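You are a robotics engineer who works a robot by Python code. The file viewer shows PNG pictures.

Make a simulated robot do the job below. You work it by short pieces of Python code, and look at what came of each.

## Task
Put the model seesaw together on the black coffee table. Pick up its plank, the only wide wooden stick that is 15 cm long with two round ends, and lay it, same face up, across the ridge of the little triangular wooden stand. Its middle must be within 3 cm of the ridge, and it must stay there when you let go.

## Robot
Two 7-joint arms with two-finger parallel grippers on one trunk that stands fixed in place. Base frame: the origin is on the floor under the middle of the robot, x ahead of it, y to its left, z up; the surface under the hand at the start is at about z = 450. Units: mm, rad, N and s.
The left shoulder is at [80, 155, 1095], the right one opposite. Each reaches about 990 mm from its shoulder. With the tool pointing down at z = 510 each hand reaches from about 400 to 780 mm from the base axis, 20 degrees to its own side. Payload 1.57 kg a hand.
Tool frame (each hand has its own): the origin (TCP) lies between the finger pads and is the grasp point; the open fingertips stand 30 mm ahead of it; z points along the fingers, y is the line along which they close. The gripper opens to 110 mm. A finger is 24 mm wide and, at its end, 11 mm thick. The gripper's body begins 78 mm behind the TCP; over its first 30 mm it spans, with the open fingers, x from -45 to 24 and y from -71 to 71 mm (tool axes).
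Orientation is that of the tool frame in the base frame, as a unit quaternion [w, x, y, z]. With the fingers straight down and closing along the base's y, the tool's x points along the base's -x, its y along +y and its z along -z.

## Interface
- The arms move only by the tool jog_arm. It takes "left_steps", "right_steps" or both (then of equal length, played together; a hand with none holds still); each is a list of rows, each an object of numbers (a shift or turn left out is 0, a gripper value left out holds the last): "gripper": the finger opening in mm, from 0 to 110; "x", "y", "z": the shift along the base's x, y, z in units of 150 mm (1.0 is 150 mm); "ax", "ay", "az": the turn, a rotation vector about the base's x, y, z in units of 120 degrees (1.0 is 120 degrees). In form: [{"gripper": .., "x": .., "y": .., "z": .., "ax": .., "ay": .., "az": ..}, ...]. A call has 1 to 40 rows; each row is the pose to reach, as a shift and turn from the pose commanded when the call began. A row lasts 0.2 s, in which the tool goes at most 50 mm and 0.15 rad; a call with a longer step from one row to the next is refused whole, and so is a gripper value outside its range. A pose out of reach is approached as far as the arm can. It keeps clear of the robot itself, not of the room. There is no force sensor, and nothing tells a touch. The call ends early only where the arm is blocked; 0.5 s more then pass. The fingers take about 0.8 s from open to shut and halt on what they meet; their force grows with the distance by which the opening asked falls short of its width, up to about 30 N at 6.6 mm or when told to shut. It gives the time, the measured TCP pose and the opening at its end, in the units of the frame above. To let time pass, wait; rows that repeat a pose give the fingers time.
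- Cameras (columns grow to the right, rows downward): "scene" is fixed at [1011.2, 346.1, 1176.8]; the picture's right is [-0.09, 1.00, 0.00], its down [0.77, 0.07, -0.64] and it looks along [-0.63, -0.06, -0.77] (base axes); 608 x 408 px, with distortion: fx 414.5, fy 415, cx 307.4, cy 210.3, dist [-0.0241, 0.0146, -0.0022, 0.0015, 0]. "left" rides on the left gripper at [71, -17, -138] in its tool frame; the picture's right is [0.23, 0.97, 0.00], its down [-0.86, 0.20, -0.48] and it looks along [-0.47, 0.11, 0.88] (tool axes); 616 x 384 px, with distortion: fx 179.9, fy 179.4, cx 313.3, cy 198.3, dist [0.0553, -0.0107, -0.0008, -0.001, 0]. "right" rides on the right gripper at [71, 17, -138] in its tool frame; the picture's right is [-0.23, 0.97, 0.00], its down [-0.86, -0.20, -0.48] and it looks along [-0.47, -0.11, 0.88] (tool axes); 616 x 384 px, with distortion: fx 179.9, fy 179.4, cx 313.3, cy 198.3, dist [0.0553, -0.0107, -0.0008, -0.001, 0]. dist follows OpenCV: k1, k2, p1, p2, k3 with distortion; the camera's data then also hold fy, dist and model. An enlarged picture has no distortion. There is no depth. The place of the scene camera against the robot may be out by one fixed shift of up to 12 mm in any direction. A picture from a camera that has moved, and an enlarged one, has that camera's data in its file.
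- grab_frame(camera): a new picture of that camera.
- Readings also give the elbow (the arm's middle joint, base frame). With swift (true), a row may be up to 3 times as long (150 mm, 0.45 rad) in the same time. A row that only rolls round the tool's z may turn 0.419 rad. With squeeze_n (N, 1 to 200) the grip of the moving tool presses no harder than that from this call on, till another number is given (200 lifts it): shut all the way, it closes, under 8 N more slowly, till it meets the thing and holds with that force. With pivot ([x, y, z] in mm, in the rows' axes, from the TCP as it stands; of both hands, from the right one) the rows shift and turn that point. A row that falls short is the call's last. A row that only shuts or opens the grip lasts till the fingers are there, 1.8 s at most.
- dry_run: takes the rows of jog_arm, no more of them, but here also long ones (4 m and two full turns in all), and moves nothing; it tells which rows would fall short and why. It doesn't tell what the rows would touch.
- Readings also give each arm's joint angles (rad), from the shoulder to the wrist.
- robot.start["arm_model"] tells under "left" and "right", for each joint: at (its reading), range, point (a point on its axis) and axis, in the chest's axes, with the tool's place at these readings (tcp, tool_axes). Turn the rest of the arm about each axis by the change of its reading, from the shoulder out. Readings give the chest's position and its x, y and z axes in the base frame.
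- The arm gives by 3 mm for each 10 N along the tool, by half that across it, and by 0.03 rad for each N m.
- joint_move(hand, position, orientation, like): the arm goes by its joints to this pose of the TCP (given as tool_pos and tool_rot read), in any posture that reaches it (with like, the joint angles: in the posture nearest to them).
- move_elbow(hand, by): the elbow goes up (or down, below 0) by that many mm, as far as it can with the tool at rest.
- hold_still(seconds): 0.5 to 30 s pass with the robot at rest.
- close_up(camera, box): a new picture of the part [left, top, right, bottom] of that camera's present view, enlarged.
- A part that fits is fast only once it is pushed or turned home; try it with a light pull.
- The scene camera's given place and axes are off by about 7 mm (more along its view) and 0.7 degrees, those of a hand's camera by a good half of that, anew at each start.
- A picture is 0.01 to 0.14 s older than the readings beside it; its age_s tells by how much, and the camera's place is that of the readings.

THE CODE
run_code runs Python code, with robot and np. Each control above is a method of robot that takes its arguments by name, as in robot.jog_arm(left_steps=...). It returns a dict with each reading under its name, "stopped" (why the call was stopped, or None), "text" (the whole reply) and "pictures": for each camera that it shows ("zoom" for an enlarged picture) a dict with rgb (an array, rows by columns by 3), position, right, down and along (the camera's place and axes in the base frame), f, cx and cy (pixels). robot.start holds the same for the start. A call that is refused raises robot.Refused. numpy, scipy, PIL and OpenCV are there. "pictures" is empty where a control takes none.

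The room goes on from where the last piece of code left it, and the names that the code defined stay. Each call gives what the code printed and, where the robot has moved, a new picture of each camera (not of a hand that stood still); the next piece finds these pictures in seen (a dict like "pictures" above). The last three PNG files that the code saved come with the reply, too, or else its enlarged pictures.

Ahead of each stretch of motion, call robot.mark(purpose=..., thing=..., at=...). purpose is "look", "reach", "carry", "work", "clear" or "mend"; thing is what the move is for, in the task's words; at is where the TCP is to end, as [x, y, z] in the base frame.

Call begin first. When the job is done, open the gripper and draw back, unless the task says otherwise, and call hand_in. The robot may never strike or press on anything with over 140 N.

Request:
begin()

```text
The code runs in /workdir/runs/start0.
time: 0.0
left_tool_pos: [397.8, 566.7, 719.1]
left_tool_rot: [0.0, -0.001, 1.0, 0.0]
left_gripper_width: 109.7
left_joint angles: [0.892, 0.876, -0.058, 1.756, -0.134, 0.382, -0.805]
left_elbow: [284.7, 440.7, 1271.6]
right_tool_pos: [665.0, 65.2, 647.1]
right_tool_rot: [-0.001, 0.0, 1.0, 0.0]
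right_gripper_width: 110.0
right_joint angles: [-0.337, 1.375, -0.052, 1.208, -0.176, 0.614, 0.471]
right_elbow: [451.3, -35.2, 1152.4]
chest position: [84.7, 1.8, 1093.4]
chest axes: [[1.0, 0.0, -0.0036], [0.0, 1.0, -0.0018], [0.0036, 0.0018, 1.0]]
at 0 s; pictures: scene, right, left
```

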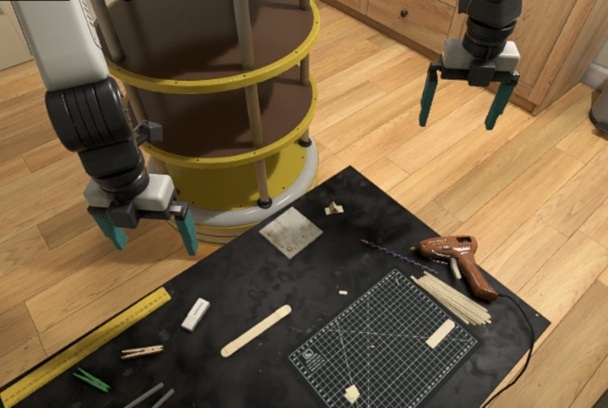

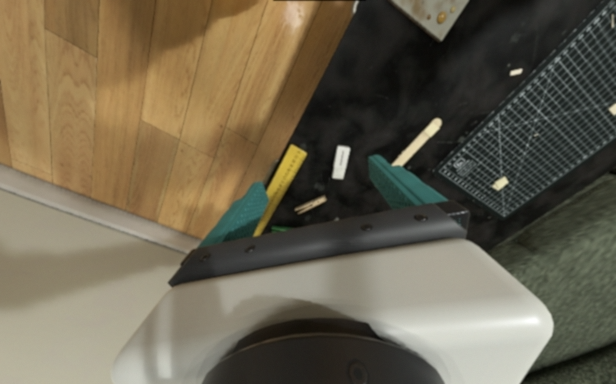

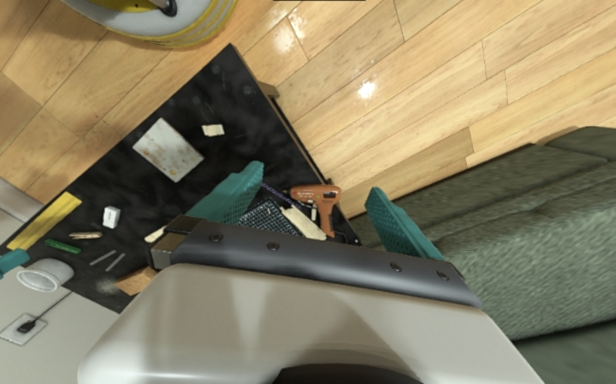

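```python
from PIL import Image
import cv2
print(robot.start.keys())
for k,v in robot.start['pictures'].items():
    print(k,{a:(b if a!='rgb' else b.shape) for a,b in v.items()})
z1=robot.close_up(camera='scene',box=[300,185,368,231])
z2=robot.close_up(camera='scene',box=[200,290,312,366])
z3=robot.close_up(camera='left',box=[180,108,250,152])
for i,z in enumerate([z1,z2,z3]):
    p=z['pictures']['zoom']; print({a:(b if a!='rgb' else b.shape) for a,b in p.items()})
    Image.fromarray(p['rgb']).save(f'z{i}.png')
```

```text
dict_keys(['stopped', 'text', 'time', 'left_tool_pos', 'left_tool_rot', 'left_gripper_width', 'left_joint angles', 'left_elbow', 'right_tool_pos', 'right_tool_rot', 'right_gripper_width', 'right_joint angles', 'right_elbow', 'chest position', 'chest axes', 'pictures', 'arm_model'])
scene {'position': array([1011.2,  346.1, 1176.8]), 'right': array([-0.0927,  0.9957,  0.    ]), 'down': array([ 0.7692,  0.0716, -0.635 ]), 'along': array([-0.6323, -0.0589, -0.7725]), 'f': 414.5, 'cx': 307.4, 'cy': 210.3, 'fy': 415.0, 'dist': array([-0.0241,  0.0146, -0.0022,  0.0015,  0.    ]), 'model': 'radial', 'age_s': 0.045, 'rgb': (408, 608, 3)}
right {'position': array([594.4,  81.4, 783.6]), 'right': array([2.285e-01, 9.735e-01, 5.000e-04]), 'down': array([ 0.8545, -0.2008,  0.4791]), 'along': array([ 0.4665, -0.1091, -0.8778]), 'f': 179.9, 'cx': 313.3, 'cy': 198.3, 'fy': 179.4, 'dist': array([ 0.0553, -0.0107, -0.0008, -0.001 ,  0.    ]), 'model': 'radial', 'age_s': 0.025, 'rgb': (384, 616, 3)}
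left {'position': array([327.6, 550.7, 857.3]), 'right': array([-2.268e-01,  9.740e-01, -3.000e-04]), 'down': array([0.8558, 0.1994, 0.4773]), 'along': array([ 0.465 ,  0.108 , -0.8787]), 'f': 179.9, 'cx': 313.3, 'cy': 198.3, 'fy': 179.4, 'dist': array([ 0.0553, -0.0107, -0.0008, -0.001 ,  0.    ]), 'model': 'radial', 'age_s': 0.048, 'rgb': (384, 616, 3)}
{'position': array([1011.2,  346.1, 1176.8]), 'right': array([-0.0927,  0.9957,  0.    ]), 'down': array([ 0.7692,  0.0716, -0.635 ]), 'along': array([-0.6323, -0.0589, -0.7725]), 'f': 3692.3, 'cx': 67.1, 'cy': 224.9, 'age_s': 0.045, 'rgb': (410, 608, 3)}
{'position': array([1011.2,  346.1, 1176.8]), 'right': array([-0.0927,  0.9957,  0.    ]), 'down': array([ 0.7692,  0.0716, -0.635 ]), 'along': array([-0.6323, -0.0589, -0.7725]), 'f': 2204.3, 'cx': 579.6, 'cy': -424.2, 'age_s': 0.045, 'rgb': (410, 608, 3)}
{'position': array([327.6, 550.7, 857.3]), 'right': array([-2.268e-01,  9.740e-01, -3.000e-04]), 'down': array([0.8558, 0.1994, 0.4773]), 'along': array([ 0.465 ,  0.108 , -0.8787]), 'f': 1582.3, 'cx': 1148.9, 'cy': 780.2, 'age_s': 0.048, 'rgb': (385, 616, 3)}
at 0 s; pictures: z0.png, z1.png, z2.png
```

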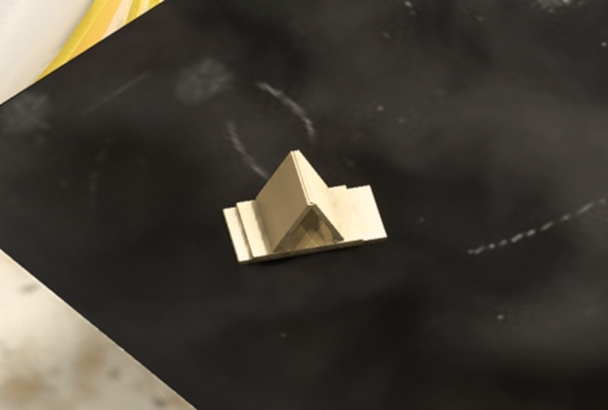

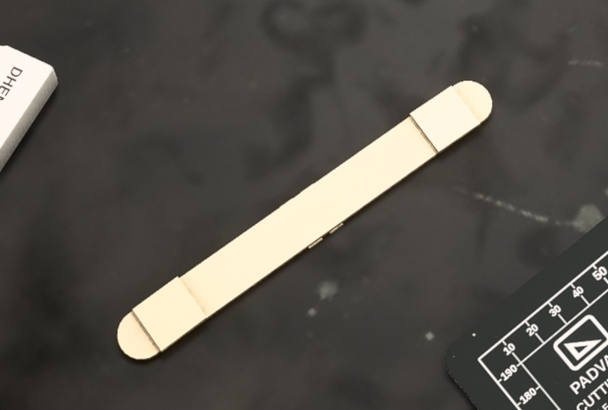

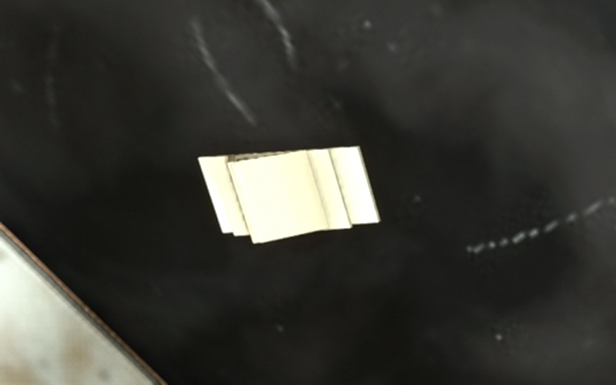

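```python
Z={}
Z['s_mid']=robot.close_up(camera='scene',box=[238,318,278,345])['pictures']['zoom']
Z['r_pl']=robot.close_up(camera='right',box=[375,110,465,175])['pictures']['zoom']
Z['s_stand']=robot.close_up(camera='scene',box=[317,196,350,218])['pictures']['zoom']
Z['l_stand']=z3['pictures']['zoom'];Z['s_stand0']=z1['pictures']['zoom'];Z['s_pl']=z2['pictures']['zoom']
for k in ['s_mid','r_pl','s_stand']:
    Image.fromarray(Z[k]['rgb']).save(k+'.png')
print(robot.start['arm_model'])
```

```text
{'left': {'at': [0.89274, 0.87616, -0.0576, 1.75563, -0.13474, 0.38223, -0.80495], 'range': [[-2.25147, 2.25147], [-1.46608, 2.05949], [-2.56563, 2.56563], [0.03491, 2.56563], [-2.86234, 2.86234], [-2.00713, 2.00713], [-3.00197, 3.00197]], 'point': [[-3.4, 129.4, -147.5], [-3.9, 153.1, 0.7], [52.6, 234.5, 64.2], [198.2, 440.0, 179.9], [248.4, 499.4, 91.4], [311.0, 563.7, -127.4], [311.4, 564.0, -197.4]], 'axis': [[-0.0035, 0.1576, 0.9875], [-0.7784, 0.6195, -0.1016], [-0.48, -0.6917, -0.5395], [-0.8004, 0.5971, -0.0534], [-0.2647, -0.2722, 0.9251], [-0.7209, 0.693, -0.0024], [-0.0067, -0.0035, 1.0]], 'slides': [False, False, False, False, False, False, False], 'tcp': [312.6, 564.6, -370.4], 'tool_axes': [[-1.0, -0.0002, -0.0067], [-0.0002, 1.0, 0.0035], [0.0067, 0.0035, -1.0]]}, 'right': {'at': [-0.33632, 1.37462, -0.05184, 1.20742, -0.17558, 0.61488, 0.47124], 'range': [[-2.25147, 2.25147], [-1.46608, 2.05949], [-2.56563, 2.56563], [0.03491, 2.56563], [-2.86234, 2.86234], [-2.00713, 2.00713], [-3.00197, 3.00197]], 'point': [[-3.4, -132.8, -147.9], [-3.9, -156.9, 0.1], [104.9, -123.0, 29.3], [366.7, -37.3, 60.2], [455.1, 0.1, -8.1], [578.0, 62.6, -200.3], [578.5, 62.8, -270.3]], 'axis': [[0.0035, 0.1611, -0.9869], [-0.3306, 0.9316, 0.1508], [0.925, 0.2881, 0.2478], [-0.3205, 0.9418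, 0.1011], [0.5197, 0.2641, -0.8125], [-0.4539, 0.8911, -0.0007], [0.007, 0.0028, -1.0]], 'slides': [False, False, False, False, False, False, False], 'tcp': [579.7, 63.3, -443.3], 'tool_axes': [[-1.0, 0.0002, -0.007], [0.0002, 1.0, 0.0028], [0.007, 0.0028, -1.0]]}}
at 0 s; pictures: s_mid.png, r_pl.png, s_stand.png
```

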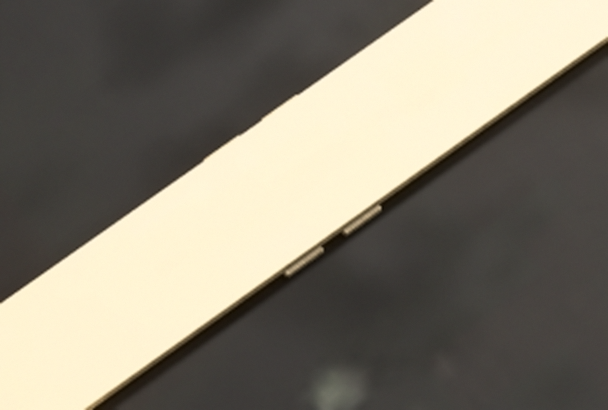

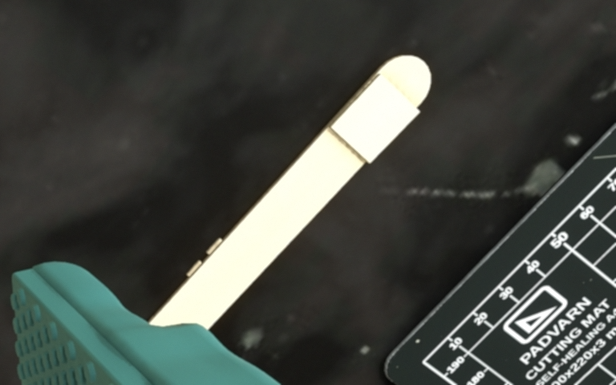

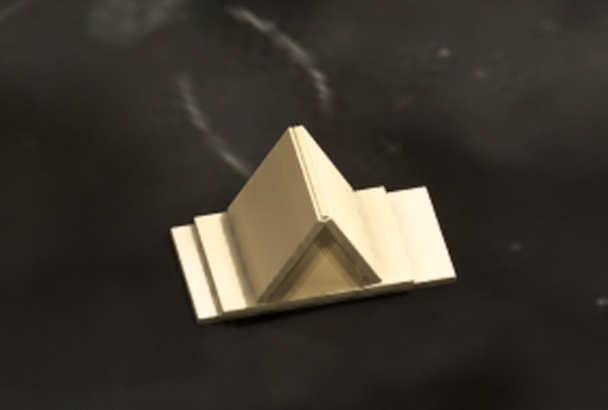

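```python
from scipy.spatial.transform import Rotation as Rot
from scipy.optimize import least_squares
np.set_printoptions(precision=2,suppress=True)
def ray(p,u,v):
    if 'dist' in p and p.get('dist') is not None:
        K=np.array([[p['f'],0,p['cx']],[0,p.get('fy',p['f']),p['cy']],[0,0,1]])
        x,y=cv2.undistortPoints(np.array([[[u,v]]],float),K,np.array(p['dist'],float))[0,0]
    else:
        x=(u-p['cx'])/p['f'];y=(v-p['cy'])/p['f']
    d=x*np.array(p['right'])+y*np.array(p['down'])+np.array(p['along'])
    return np.array(p['position'],float),d/np.linalg.norm(d)
def onz(p,u,v,z):
    o,d=ray(p,u,v);return o+d*(z-o[2])/d[2]
def proj(p,P):
    q=np.array(P,float)-p['position'];c=np.array([q@p['right'],q@p['down'],q@p['along']])
    if 'dist' in p and p.get('dist') is not None:
        K=np.array([[p['f'],0,p['cx']],[0,p.get('fy',p['f']),p['cy']],[0,0,1]])
        return cv2.projectPoints(c[None],np.zeros(3),np.zeros(3),K,np.array(p['dist'],float))[0][0,0]
    return np.array([p['cx']+p['f']*c[0]/c[2],p['cy']+p['f']*c[1]/c[2]])
def tri(*obs):
    A=np.zeros((3,3));b=np.zeros(3);R=[]
    for p,u,v in obs:
        o,d=ray(p,u,v);M=np.eye(3)-np.outer(d,d);A+=M;b+=M@o;R.append((o,M))
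    P=np.linalg.solve(A,b);return P,[round(np.linalg.norm(M@(P-o)),2) for o,M in R]
print('tip',tri((Z['s_pl'],488,89),(Z['r_pl'],425,61)))
print('seat c',tri((Z['s_pl'],410,113),(Z['r_pl'],331,126)))
print('seat c2',tri((Z['s_pl'],438,150),(Z['r_pl'],369,163)))
for z in [445,450,455]:
    a=onz(Z['s_pl'],488,89,z);b=onz(Z['s_pl'],122,352,z);print(z,a,b,np.linalg.norm(a-b),(a+b)/2,np.degrees(np.arctan2(*(a-b)[1::-1])))
    print(' w',np.linalg.norm(onz(Z['s_pl'],410,113,z)-onz(Z['s_pl'],438,150,z)))
S=Z['s_stand'];L=Z['l_stand']
for n,a,b in [('fl',(171,228),(198,157)),('fr',(426,186),(359,146)),('nr',(456,278),(378,222)),('nl',(197,320),(222,233)),('ridge far',(295,126),(228,162)),('ridge near',(324,218),(253,243))]:
    print(n,tri((S,*a),(L,*b)),onz(S,*a,452),onz(L,*b,452))
```

```text
tip (array([667.55, 277.31, 463.47]), [np.float64(5.87), np.float64(5.87)])
seat c (array([679.21, 251.67, 465.13]), [np.float64(5.36), np.float64(5.36)])
seat c2 (array([692.05, 263.01, 465.06]), [np.float64(5.59), np.float64(5.59)])
445 [653.89 279.62 445.  ] [759.8  169.49 445.  ] 152.78834592455803 [706.85 224.56 445.  ] 133.88157247444445
 w 17.660395946807984
450 [656.33 280.08 450.  ] [761.52 170.7  450.  ] 151.74442445745927 [708.93 225.39 450.  ] 133.88157247444443
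 w 17.539731858622748
455 [658.77 280.53 455.  ] [763.24 171.91 455.  ] 150.70050299036063 [711.   226.22 455.  ] 133.88157247444443
 w 17.419067770437493
fl (array([423.02, 336.89, 462.5 ]), [np.float64(7.79), np.float64(7.79)]) [408.99 329.97 452.  ] [428.02 339.46 452.  ]
fr (array([411.78, 373.61, 462.87]), [np.float64(8.14), np.float64(8.14)]) [397.48 366.84 452.  ] [416.71 377.14 452.  ]
nr (array([428.3 , 378.36, 463.02]), [np.float64(7.8), np.float64(7.8)]) [414.58 371.9  452.  ] [433.52 381.57 452.  ]
nl (array([439.51, 341.72, 462.6 ]), [np.float64(7.73), np.float64(7.73)]) [425.91 334.86 452.  ] [444.85 344.27 452.  ]
ridge far (array([417.99, 353.44, 481.3 ]), [np.float64(7.56), np.float64(7.56)]) [387.64 347.   452.  ] [427.55 346.42 452.  ]
ridge near (array([434.71, 358.47, 481.68]), [np.float64(7.54), np.float64(7.54)]) [405.   352.19 452.  ] [445.56 351.6  452.  ]
at 0 s; pictures: none, as the robot has not moved
```

```python
def row(d,yaw=0,g=None):
    r=dict(x=d[0]/150,y=d[1]/150,z=d[2]/150,az=yaw/120)
    if g is not None:r['gripper']=g
    return r
p0=np.array(robot.start['right_tool_pos'])
rows=[row(np.array([727,214,540])-p0,-46),row(np.array([727,214,480])-p0,-46),row(np.array([727,214,560])-p0,-46),row(np.array([437,337,560])-p0,-73.5),row(np.array([437,337,500])-p0,-73.5)]
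print(robot.dry_run(right_steps=rows)['text'])
Z['r_f1']=robot.close_up(camera='right',box=[190,160,310,250])['pictures']['zoom']
Z['r_f2']=robot.close_up(camera='right',box=[350,140,470,230])['pictures']['zoom']
Z['s_rh']=robot.close_up(camera='scene',box=[60,160,220,270])['pictures']['zoom']
for k in ['r_f1','r_f2','s_rh']:
    Image.fromarray(Z[k]['rgb']).save(k+'.png')
```

```text
right hand would fall short: row 1, 2, 3, 4 (row 1: the arm is stretched; short by 76.0 mm and 0.314 rad; another posture of the arm reaches the last pose)
at 0 s; pictures: scene, r_f1.png, r_f2.png, s_rh.png
```

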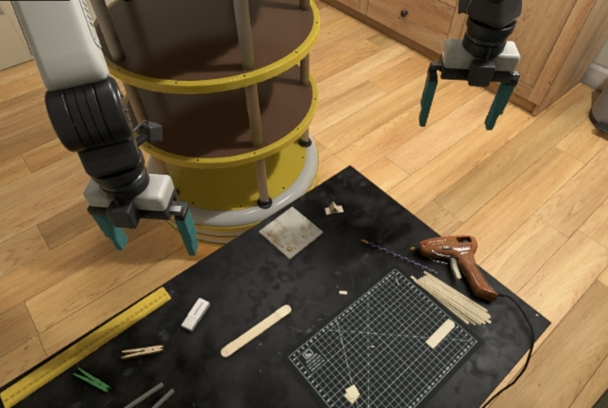

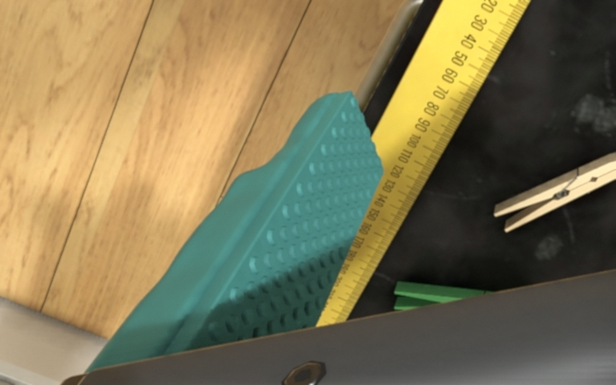

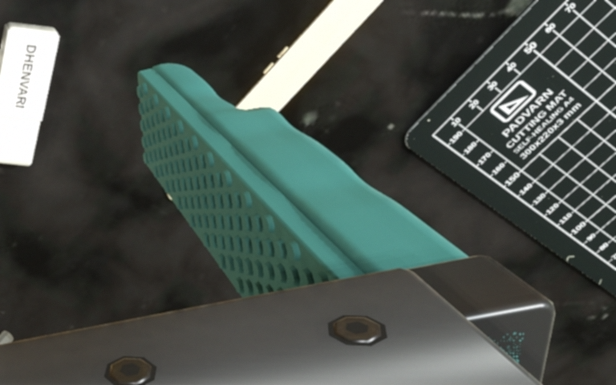

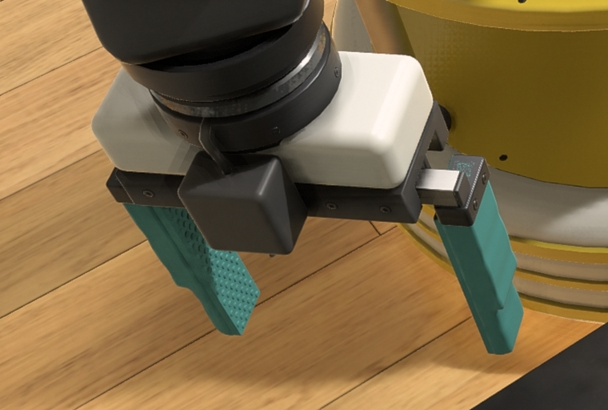

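```python
p0=np.array(robot.start['left_tool_pos'])
for gp in ([727,214],[712,230],[697,246]):
    rows=[row(np.array([560,400,620])-p0,-30),row(np.array(gp+[560])-p0,-46),row(np.array(gp+[480])-p0,-46),row(np.array(gp+[560])-p0,-46),row(np.array([437,337,560])-p0,-73.5),row(np.array([437,337,500])-p0,-73.5)]
    print(gp,robot.dry_run(left_steps=rows)['text'])
Z['s_lh']=robot.close_up(camera='scene',box=[370,0,570,135])['pictures']['zoom']
Z['l_f1']=robot.close_up(camera='left',box=[180,145,300,235])['pictures']['zoom']
Z['l_f2']=robot.close_up(camera='left',box=[340,170,460,260])['pictures']['zoom']
for k in ['s_lh','l_f1','l_f2']:
    Image.fromarray(Z[k]['rgb']).save(k+'.png')
```

```text
[727, 214] every row is in reach
[712, 230] every row is in reach
[697, 246] every row is in reach
at 0 s; pictures: scene, s_lh.png, l_f1.png, l_f2.png
```

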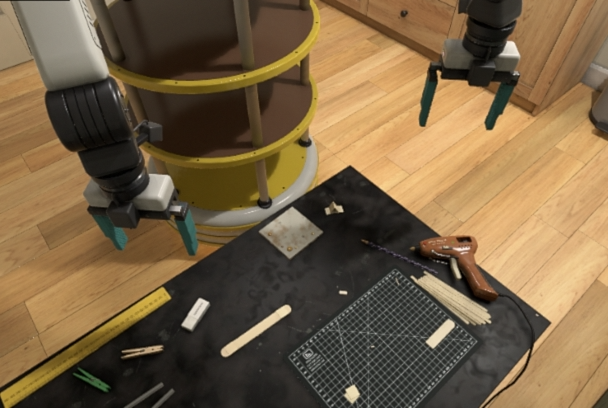

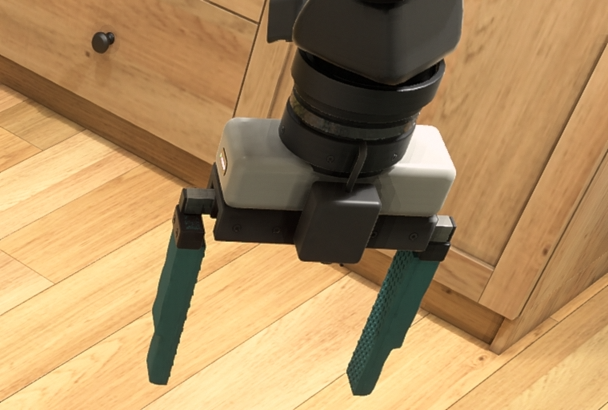

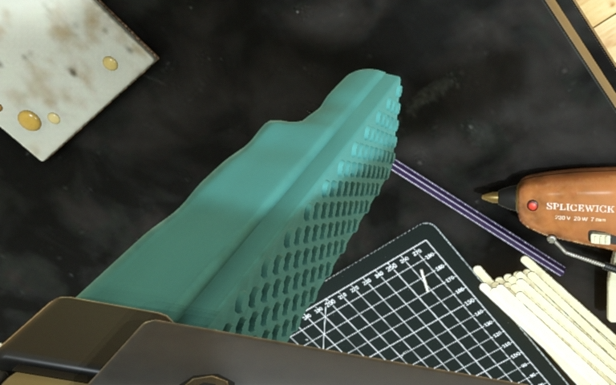

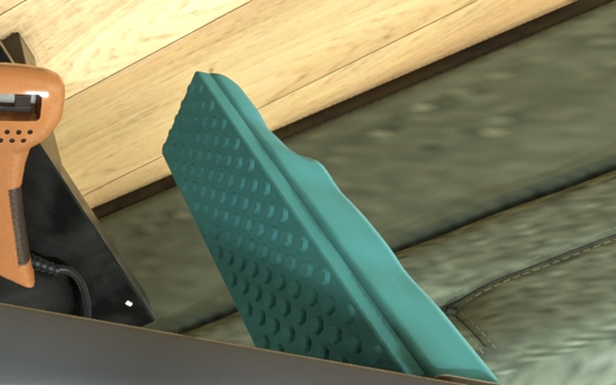

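```python
import time
def tiles(cam,box,w=None):
    W,H=(608,408) if cam=='scene' else (616,384)
    w=w or 120; h=int(round(w*H/W))
    out=[]
    xs=np.arange(box[0],box[2],w-8);ys=np.arange(box[1],box[3],h-8)
    for y in ys:
        for x in xs:
            x0=int(min(x,W-w));y0=int(min(y,H-h))
            out.append(robot.close_up(camera=cam,box=[x0,y0,x0+w,y0+h])['pictures']['zoom'])
    return out
def topdown(ts,z,x0,x1,y0,y1,res):
    # rows: x (down), cols: y (right)
    xs=np.arange(x0,x1,res);ys=np.arange(y0,y1,res)
    X,Y=np.meshgrid(xs,ys,indexing='ij');P=np.stack([X,Y,np.full_like(X,z,dtype=float)],-1)
    img=np.zeros(X.shape+(3,),np.uint8);best=np.zeros(X.shape)
    for p in ts:
        q=P-p['position'];c=q@np.array([p['right'],p['down'],p['along']]).T
        u=p['cx']+p['f']*c[...,0]/c[...,2];v=p['cy']+p['f']*c[...,1]/c[...,2]
        H,W=p['rgb'].shape[:2]
        m=np.minimum(np.minimum(u,W-1-u),np.minimum(v,H-1-v));m[c[...,2]<=0]=-1
        k=m>best
        if k.any():
            w=cv2.remap(p['rgb'],u.astype(np.float32),v.astype(np.float32),cv2.INTER_LINEAR)
            img[k]=w[k];best[k]=m[k]
    return img
t=time.time()
V={}
V['L0']=dict(t=tiles('left',[40,40,370,260]),pos=robot.start['left_tool_pos'],rot=robot.start['left_tool_rot'])
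print(time.time()-t,len(V['L0']['t']))
V['S']=dict(t=tiles('scene',[150,160,520,408]))
V['R0']=dict(t=tiles('right',[260,0,616,220]),pos=robot.start['right_tool_pos'],rot=robot.start['right_tool_rot'])
print(time.time()-t)
for k in V:
    Image.fromarray(topdown(V[k]['t'],452,300,900,50,650,0.7)).save(f'td_{k}.png')
```

```text
13.096251010894775 12
34.07155656814575
at 0 s; pictures: td_L0.png, td_S.png, td_R0.png
```

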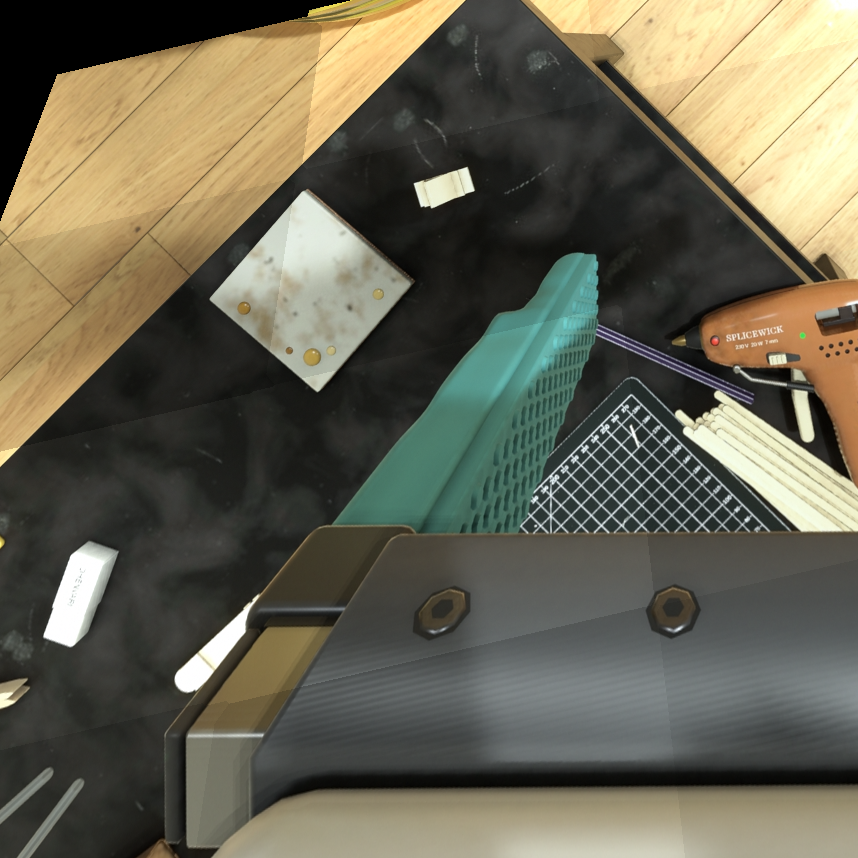

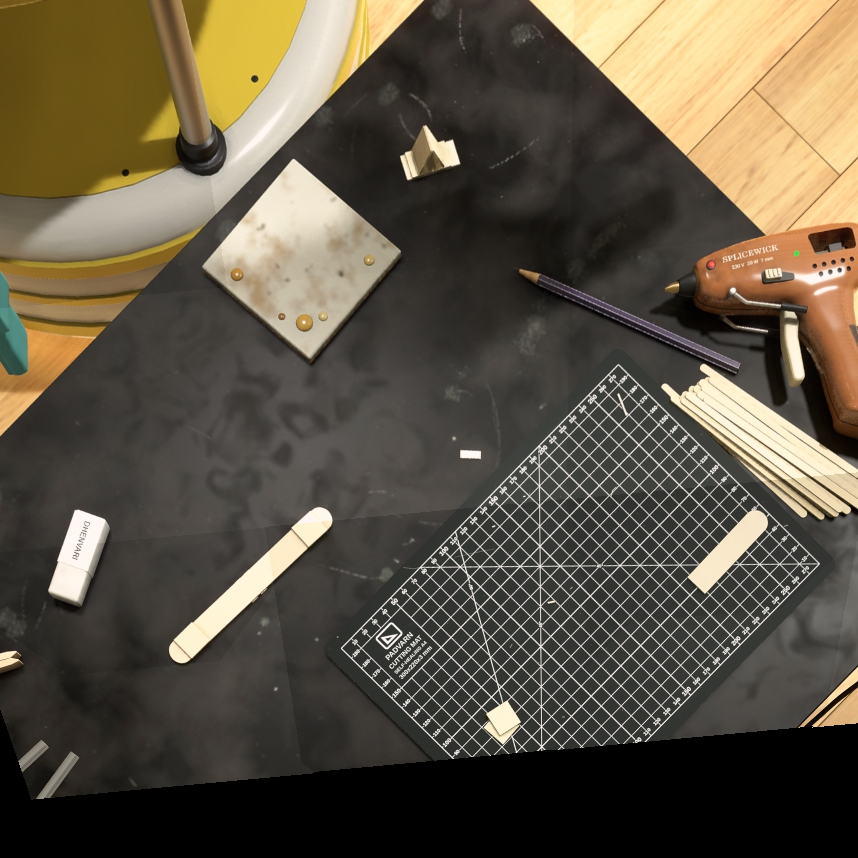

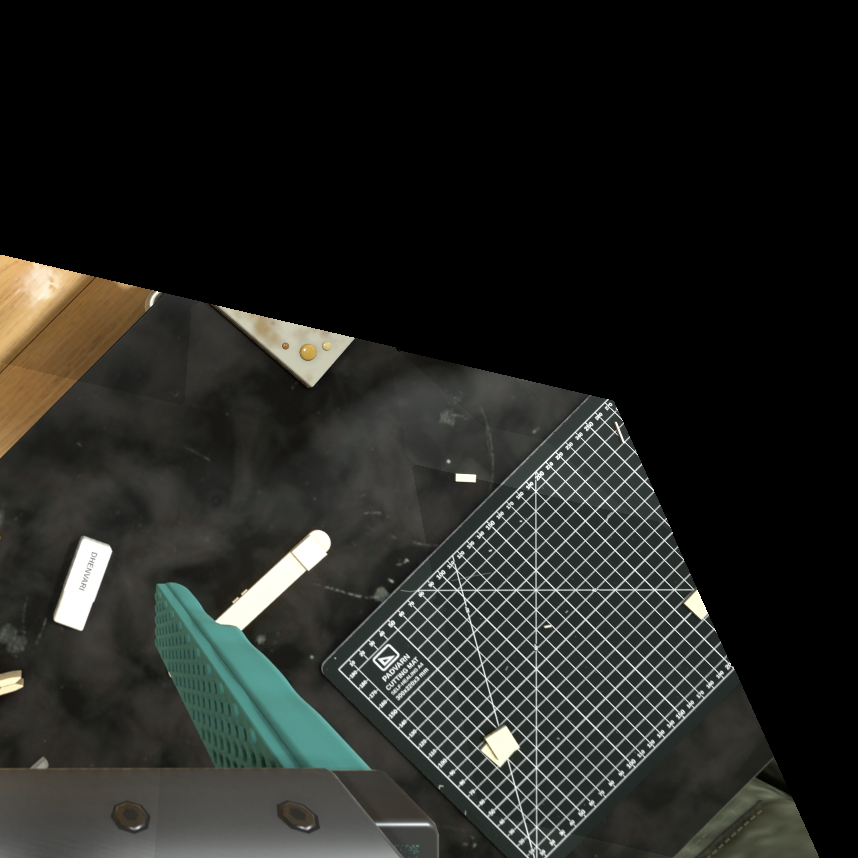

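```python
def Rq(q): return Rot.from_quat([q[1],q[2],q[3],q[0]])
def Rdown(yaw): return Rot.from_euler('z',yaw,degrees=True)*Rq([0,0,1,0])
cur=dict(pos=np.array(robot.start['left_tool_pos']),rot=Rq(robot.start['left_tool_rot']),g=110.)
def mkrows(d,rv,n,g0=None,g1=None):
    rows=[]
    for i in range(1,n+1):
        t=i/n;s=0.5*(t*t*(3-2*t))+0.5*t
        r=dict(zip('xyz',map(float,np.array(d)*s/150)));r.update(zip(['ax','ay','az'],map(float,np.array(rv)*s/np.radians(120))))
        if g1 is not None:r['gripper']=float(g0+(g1-g0)*s)
        rows.append(r)
    return rows
def upd(r):
    cur['pos']=np.array(r['left_tool_pos']);cur['rot']=Rq(r['left_tool_rot']);cur['r']=r
    print(r['text'])
def go(P,R,n,g=None,**kw):
    d=np.array(P)-cur['pos'];rv=(R*cur['rot'].inv()).as_rotvec()
    rows=mkrows(d,rv,n,cur['g'],g)
    r=robot.jog_arm(left_steps=rows,**kw)
    if g is not None:cur['g']=g
    upd(r);return r
robot.mark(purpose='reach',thing='plank',at=[550,412,620])
r=go([550,412,620],Rdown(-23),7,g=70)
V['L1']=dict(t=tiles('left',[20,0,480,270]),pos=r['left_tool_pos'],rot=r['left_tool_rot'],g=r['left_gripper_width'])
Image.fromarray(topdown(V['L1']['t'],452,300,900,50,650,0.7)).save('td_L1.png')
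```

```text
time: 2.5
left_tool_pos: [549.8, 411.3, 622.4]
left_tool_rot: [-0.001, 0.2, 0.98, -0.002]
left_gripper_width: 69.9
left_joint angles: [0.503, 1.164, -0.073, 1.569, -0.218, 0.333, -0.73]
left_elbow: [409.5, 356.2, 1184.4]
right_tool_pos: [665.0, 65.4, 647.3]
right_tool_rot: [-0.002, 0.0, 1.0, -0.001]
right_gripper_width: 110.0
right_joint angles: [-0.339, 1.374, -0.052, 1.208, -0.176, 0.616, 0.473]
right_elbow: [451.3, -35.2, 1152.4]
left joints allow a turn about the tool's z of: [2.967, -4.712]
chest position: [85.2, 1.4, 1093.3]
chest axes: [[1.0, -0.0001, -0.004], [0.0001, 1.0, -0.0013], [0.004, 0.0013, 1.0]]
at 2 s; pictures: scene, left, td_L1.png
```

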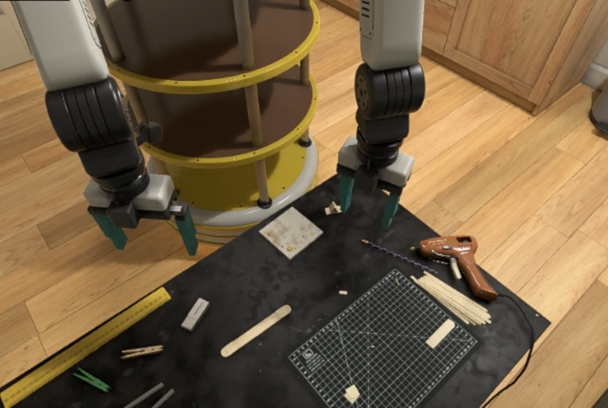

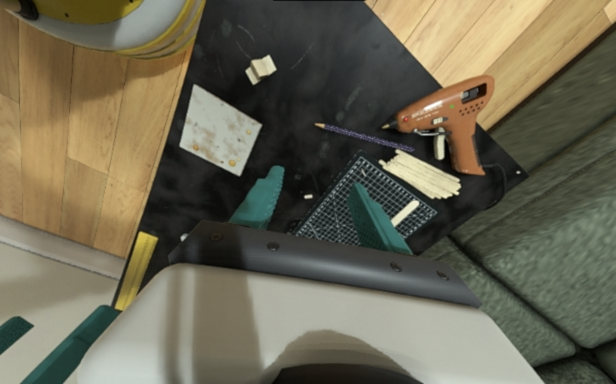

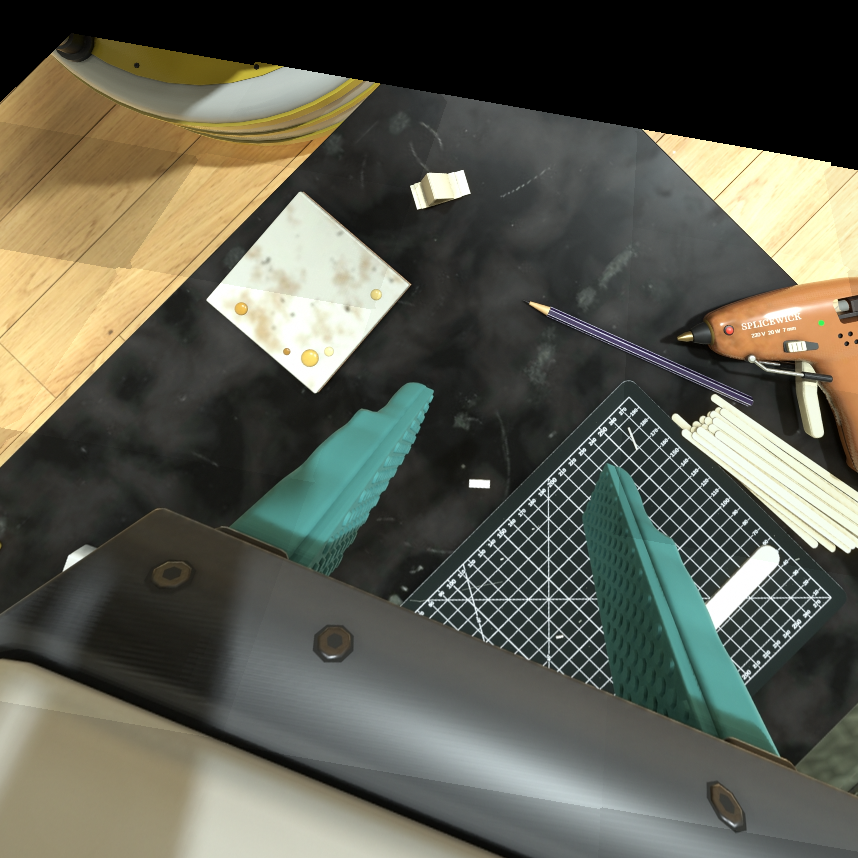

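```python
Z['l1_stand']=robot.close_up(camera='left',box=[229,50,293,90])['pictures']['zoom']
Z['l1_f1']=robot.close_up(camera='left',box=[235,155,315,205])['pictures']['zoom']
Z['l1_f2']=robot.close_up(camera='left',box=[325,172,405,222])['pictures']['zoom']
for k in ['l1_stand','l1_f1','l1_f2']:
    Image.fromarray(Z[k]['rgb']).save(k+'.png')
    print({a:b for a,b in Z[k].items() if a!='rgb'})
```

```text
{'position': array([479.2, 424. , 761.7]), 'right': array([ 0.17,  0.98, -0.  ]), 'down': array([ 0.87, -0.15,  0.48]), 'along': array([ 0.47, -0.08, -0.88]), 'f': 1779.5, 'cx': 809.0, 'cy': 1425.2, 'age_s': 0.049}
{'position': array([479.2, 424. , 761.7]), 'right': array([ 0.17,  0.98, -0.  ]), 'down': array([ 0.87, -0.15,  0.48]), 'along': array([ 0.47, -0.08, -0.88]), 'f': 1387.6, 'cx': 600.0, 'cy': 333.2, 'age_s': 0.049}
{'position': array([479.2, 424. , 761.7]), 'right': array([ 0.17,  0.98, -0.  ]), 'down': array([ 0.87, -0.15,  0.48]), 'along': array([ 0.47, -0.08, -0.88]), 'f': 1383.2, 'cx': -85.3, 'cy': 202.1, 'age_s': 0.049}
at 2 s; pictures: l1_stand.png, l1_f1.png, l1_f2.png
```

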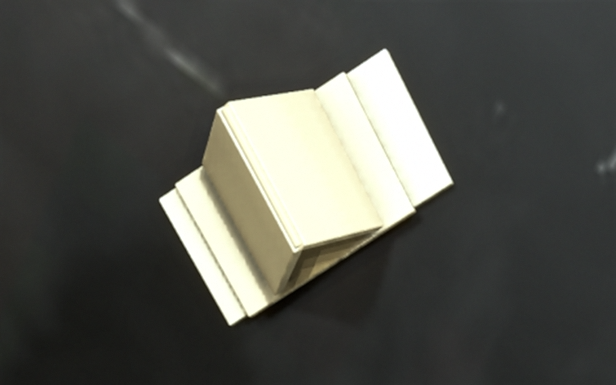

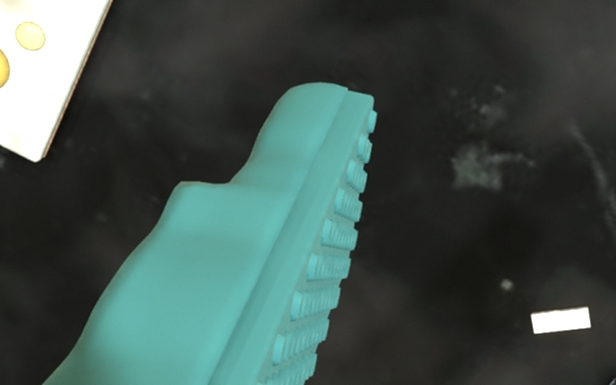

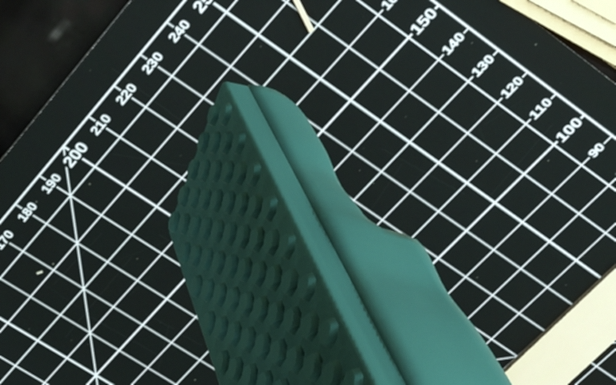

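```python
L1=Z['l1_stand']
for n,a,b in [('fl',(159,199),(198,157)),('fr',(385,48),(359,146)),('nr',(454,183),(378,222)),('nl',(230,326),(222,233)),('ridge far',(221,106),(228,162)),('ridge near',(297,247),(253,243))]:
    print(n,tri((L1,*a),(L,*b)))
def totool(p,pos,rot):
    R=Rq(rot).as_matrix();q=dict(p)
    q['position']=R.T@(p['position']-np.array(pos))
    for k in ['right','down','along']:q[k]=R.T@p[k]
    return q
a=totool(Z['l_f1'],V['L0']['pos'],V['L0']['rot']);b=totool(Z['l_f2'],V['L0']['pos'],V['L0']['rot'])
c=totool(Z['l1_f1'],V['L1']['pos'],V['L1']['rot']);d=totool(Z['l1_f2'],V['L1']['pos'],V['L1']['rot'])
print(a['position'],c['position'],a['along'],c['along'])
print(onz(a,401,77,30),onz(b,196,71,30),onz(b,163,150,30))
print(onz(c,373,96,30),onz(d,226,82,30),onz(d,169,222,30))
print(onz(a,385,72,30),onz(b,211,73,30),onz(c,348,89,30),onz(d,250,85,30))
```

```text
fl (array([429.19, 335.77, 446.18]), [np.float64(0.66), np.float64(0.66)])
fr (array([417.75, 373.56, 445.44]), [np.float64(0.84), np.float64(0.84)])
nr (array([434.75, 378.82, 446.39]), [np.float64(0.46), np.float64(0.46)])
nl (array([446.22, 340.87, 446.4 ]), [np.float64(0.58), np.float64(0.58)])
ridge far (array([423.84, 353.07, 466.17]), [np.float64(0.51), np.float64(0.51)])
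ridge near (array([441.01, 358.43, 466.88]), [np.float64(0.51), np.float64(0.51)])
[  70.23  -15.86 -138.2 ] [  70.09  -16.58 -139.15] [-0.47  0.11  0.88] [-0.46  0.11  0.88]
[  7.93 -50.63  30.  ] [ 8.05 60.15 30.  ] [-14.49  60.28  30.  ]
[  7.57 -31.26  30.  ] [ 7.78 40.77 30.  ] [-14.3   40.05  30.  ]
[  8.28 -54.23  30.  ] [ 8.36 63.85 30.  ] [  7.77 -34.48  30.  ] [ 8.09 44.02 30.  ]
at 2 s; pictures: none, as the robot has not moved
```

```python
robot.mark(purpose='reach',thing='plank',at=[712,248,515])
r=go([712,248,515],Rdown(-46),8,g=40)
V['L2']=dict(t=tiles('left',[130,20,600,280]),pos=r['left_tool_pos'],rot=r['left_tool_rot'],g=r['left_gripper_width'])
Image.fromarray(topdown(V['L2']['t'],448,600,850,120,370,0.3)).save('td_L2.png')
```

```text
time: 5.1
left_tool_pos: [709.6, 247.0, 513.0]
left_tool_rot: [0.002, 0.392, 0.92, 0.002]
left_gripper_width: 40.4
left_joint angles: [0.234, 1.672, 0.023, 0.761, -0.284, 0.681, -0.824]
left_elbow: [455.3, 231.0, 1002.9]
right_tool_pos: [665.0, 65.2, 647.3]
right_tool_rot: [-0.002, 0.0, 1.0, -0.001]
right_gripper_width: 110.0
right_joint angles: [-0.339, 1.374, -0.052, 1.21, -0.176, 0.616, 0.473]
right_elbow: [446.0, -31.8, 1153.3]
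left joints allow a turn about the tool's z of: [2.443, -4.189]
chest position: [84.7, 0.6, 1094.4]
chest axes: [[1.0, -0.0001, -0.0044], [0.0001, 1.0, -0.0009], [0.0044, 0.0009, 1.0]]
at 5 s; pictures: scene, left, td_L2.png
```

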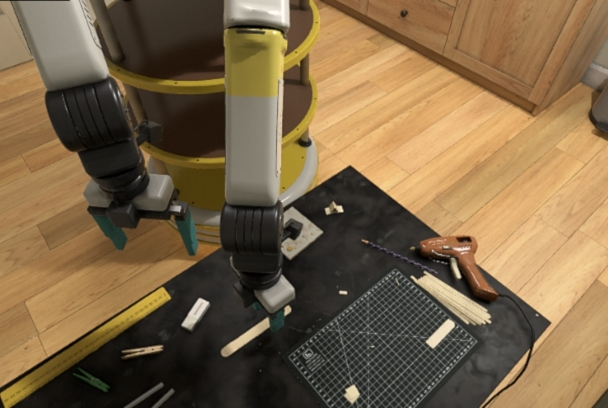

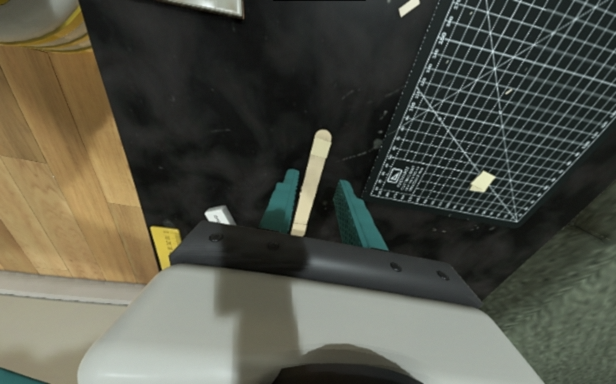

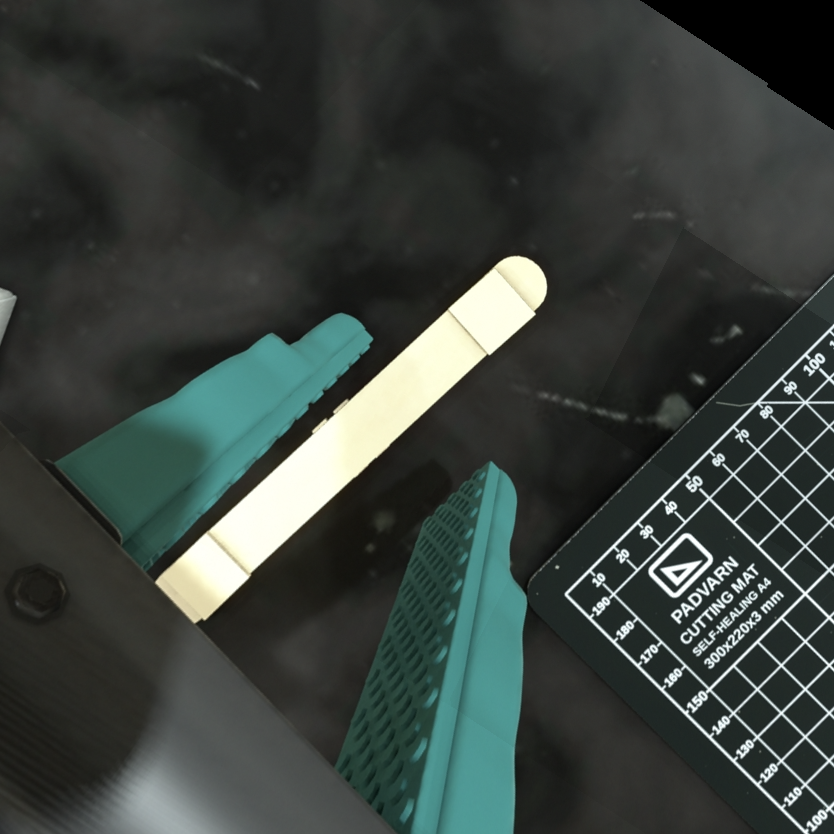

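```python
Z['l2_f']=robot.close_up(camera='left',box=[268,158,368,220])['pictures']['zoom']
Z['l2_pl']=robot.close_up(camera='left',box=[270,122,370,184])['pictures']['zoom']
Z['s2_f']=robot.close_up(camera='scene',box=[212,285,312,365])['pictures']['zoom']
for k in ['l2_f','s2_f']:
    Image.fromarray(Z[k]['rgb']).save(k+'.png')
M2=topdown(V['L2']['t'],448,620,900,260,540,0.3)
Image.fromarray(M2).save('m2.png')
e=totool(Z['l2_f'],V['L2']['pos'],V['L2']['rot']);print(e['position'],Z['l2_f']['position'])
np.set_printoptions(precision=4,suppress=True)
print(Z['l2_f']['right'],Z['l2_f']['down'],Z['l2_f']['along'],e['right'],e['down'],e['along'],a['right'],a['down'],c['right'],c['down'])
```

```text
[  69.95  -16.39 -138.44] [648.6 285.8 651.2]
[0.5453 0.8382 0.0047] [ 0.734  -0.4803  0.4801] [ 0.4047 -0.2584 -0.8772] [ 0.2268  0.9739 -0.0001] [-0.8559  0.1992 -0.4773] [-0.4648  0.1083  0.8788] [0.2249 0.9745 0.0003] [-0.8562  0.1977 -0.4773] [ 0.2271  0.9739 -0.0018] [-0.8561  0.1987 -0.4771]
at 5 s; pictures: l2_f.png, s2_f.png, m2.png
```

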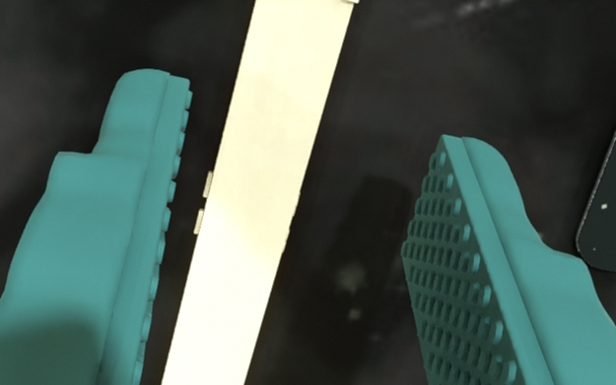

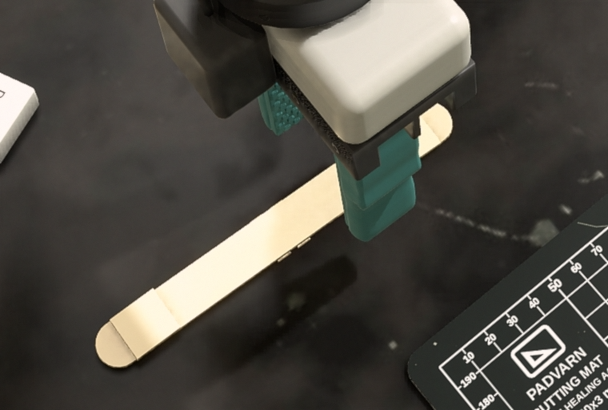

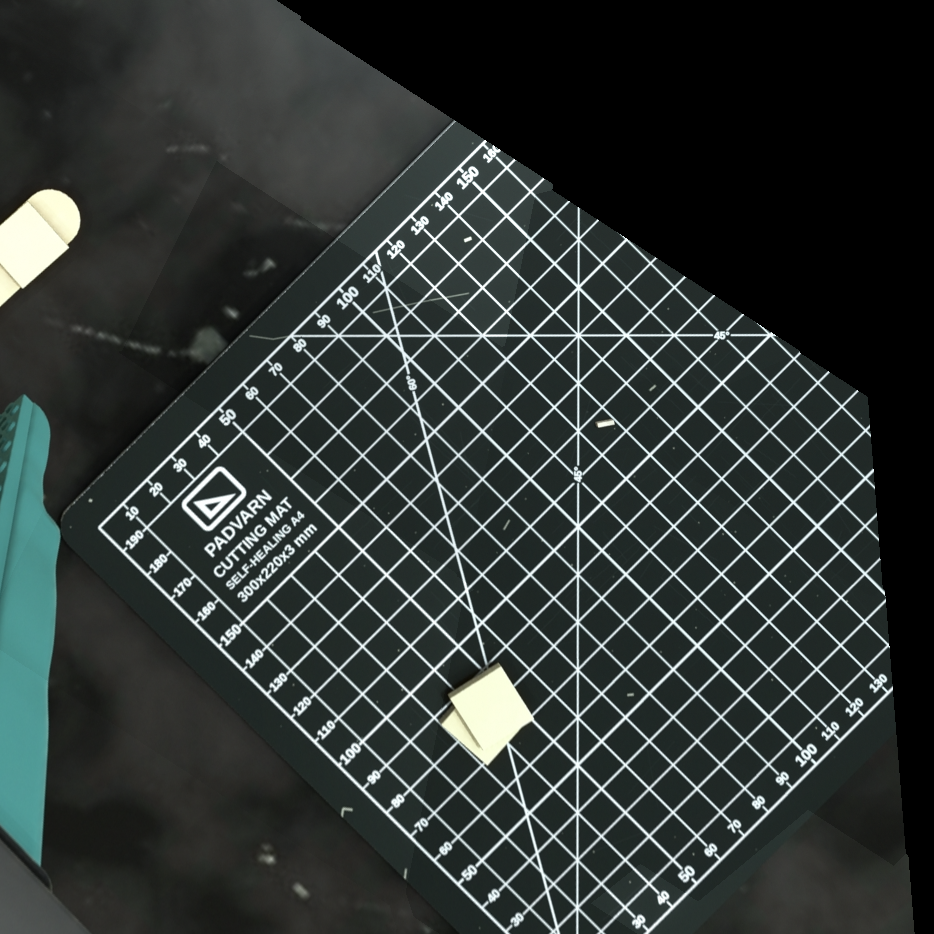

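```python
np.set_printoptions(precision=2,suppress=True)
ZM=453.
def corr(p,c):
    q=dict(p);R=Rot.from_rotvec(c[3:6]).as_matrix()
    q['position']=p['position']+c[:3]
    for k in ['right','down','along']:q[k]=R@p[k]
    return q
def sample(ts,P):
    img=np.zeros(P.shape[:2]+(3,),np.uint8);best=np.zeros(P.shape[:2])
    for p in ts:
        q=P-p['position'];c=q@np.linalg.inv(np.array([p['right'],p['down'],p['along']]))
        u=p['cx']+p['f']*c[...,0]/c[...,2];v=p['cy']+p['f']*c[...,1]/c[...,2]
        H,W=p['rgb'].shape[:2]
        m=np.minimum(np.minimum(u,W-1-u),np.minimum(v,H-1-v));m[c[...,2]<=0]=-1
        k=m>best
        if k.any():
            w=cv2.remap(p['rgb'],u.astype(np.float32),v.astype(np.float32),cv2.INTER_LINEAR)
            img[k]=w[k];best[k]=m[k]
    return img
# world placement of mat from L2
c0=np.array([620+527*.3,260+100*.3]);th=np.radians(134.9)
ea=np.array([np.cos(th),np.sin(th),0]);eb=np.array([-np.sin(th),np.cos(th),0])
O=np.array([*c0,ZM])-200*eb
def matP(a,b): return O+np.multiply.outer(a,ea)+np.multiply.outer(b,eb)
res=0.25
A_,B_=np.meshgrid(np.arange(-10,290,res),np.arange(-10,210,res))
PM=matP(A_,B_)
tm=np.zeros((25,25),np.float32);tm[11:14,:]=1;tm[:,11:14]=1;tm=cv2.GaussianBlur(tm,(0,0),1.0)
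def fitview(k,c,iters=3,win=12):
    ts=V[k]['t'];p0=ts[0]
    for it in range(iters):
        tc=[corr(p,c) for p in ts];img=sample(tc,PM);g=cv2.cvtColor(img,cv2.COLOR_RGB2GRAY).astype(np.float32)
        m=cv2.matchTemplate(g,tm,cv2.TM_CCOEFF_NORMED)
        W_=[];D=[]
        for a_ in range(20,270,10):
            for b_ in range(20,190,10):
                u=int(round((a_+10)/res))-12;v=int(round((b_+10)/res))-12
                s=m[v-win:v+win+1,u-win:u+win+1];j,i=np.unravel_index(s.argmax(),s.shape)
                if s.max()<0.8 or min(i,j)==0 or max(i,j)==2*win:continue
                di=0.5*(s[j,i-1]-s[j,i+1])/(s[j,i-1]-2*s[j,i]+s[j,i+1]);dj=0.5*(s[j-1,i]-s[j+1,i])/(s[j-1,i]-2*s[j,i]+s[j+1,i])
                Pm=matP(a_+(i-win+di)*res,b_+(j-win+dj)*res)
                d=Rot.from_rotvec(c[3:6]).inv().apply(Pm-tc[0]['position'])
                W_.append(matP(a_,b_));D.append(d)
        W_=np.array(W_);D=np.array(D)
        def f(c):
            o=p0['position']+c[:3];d=Rot.from_rotvec(c[3:6]).apply(D)
            return ((o+d*((ZM-o[2])/d[:,2])[:,None])-W_)[:,:2].ravel()
        s=least_squares(f,c,loss='soft_l1',f_scale=0.1,x_scale=[1,1,1,.003,.003,.003]);c=s.x
        sd=np.sqrt(np.diag(np.linalg.inv(s.jac.T@s.jac)))*np.std(s.fun)
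        print(k,len(W_),c[:3],np.degrees(c[3:]),'rms',np.std(s.fun).round(3),'sd',sd[:3])
    V[k]['c']=c;return img
img=fitview('L2',np.array([0,0,5.,0,0,0]))
Image.fromarray(img[::-1]).save('m.png')
```

```text
L2 209 [1.05 0.73 1.01] [ 0.05 -0.29 -0.19] rms 0.016 sd [0.01 0.01 0.01]
L2 219 [1.04 0.73 1.  ] [ 0.05 -0.29 -0.19] rms 0.015 sd [0.01 0.01 0.01]
L2 219 [1.04 0.73 1.  ] [ 0.05 -0.29 -0.19] rms 0.015 sd [0.01 0.01 0.01]
at 5 s; pictures: m.png
```

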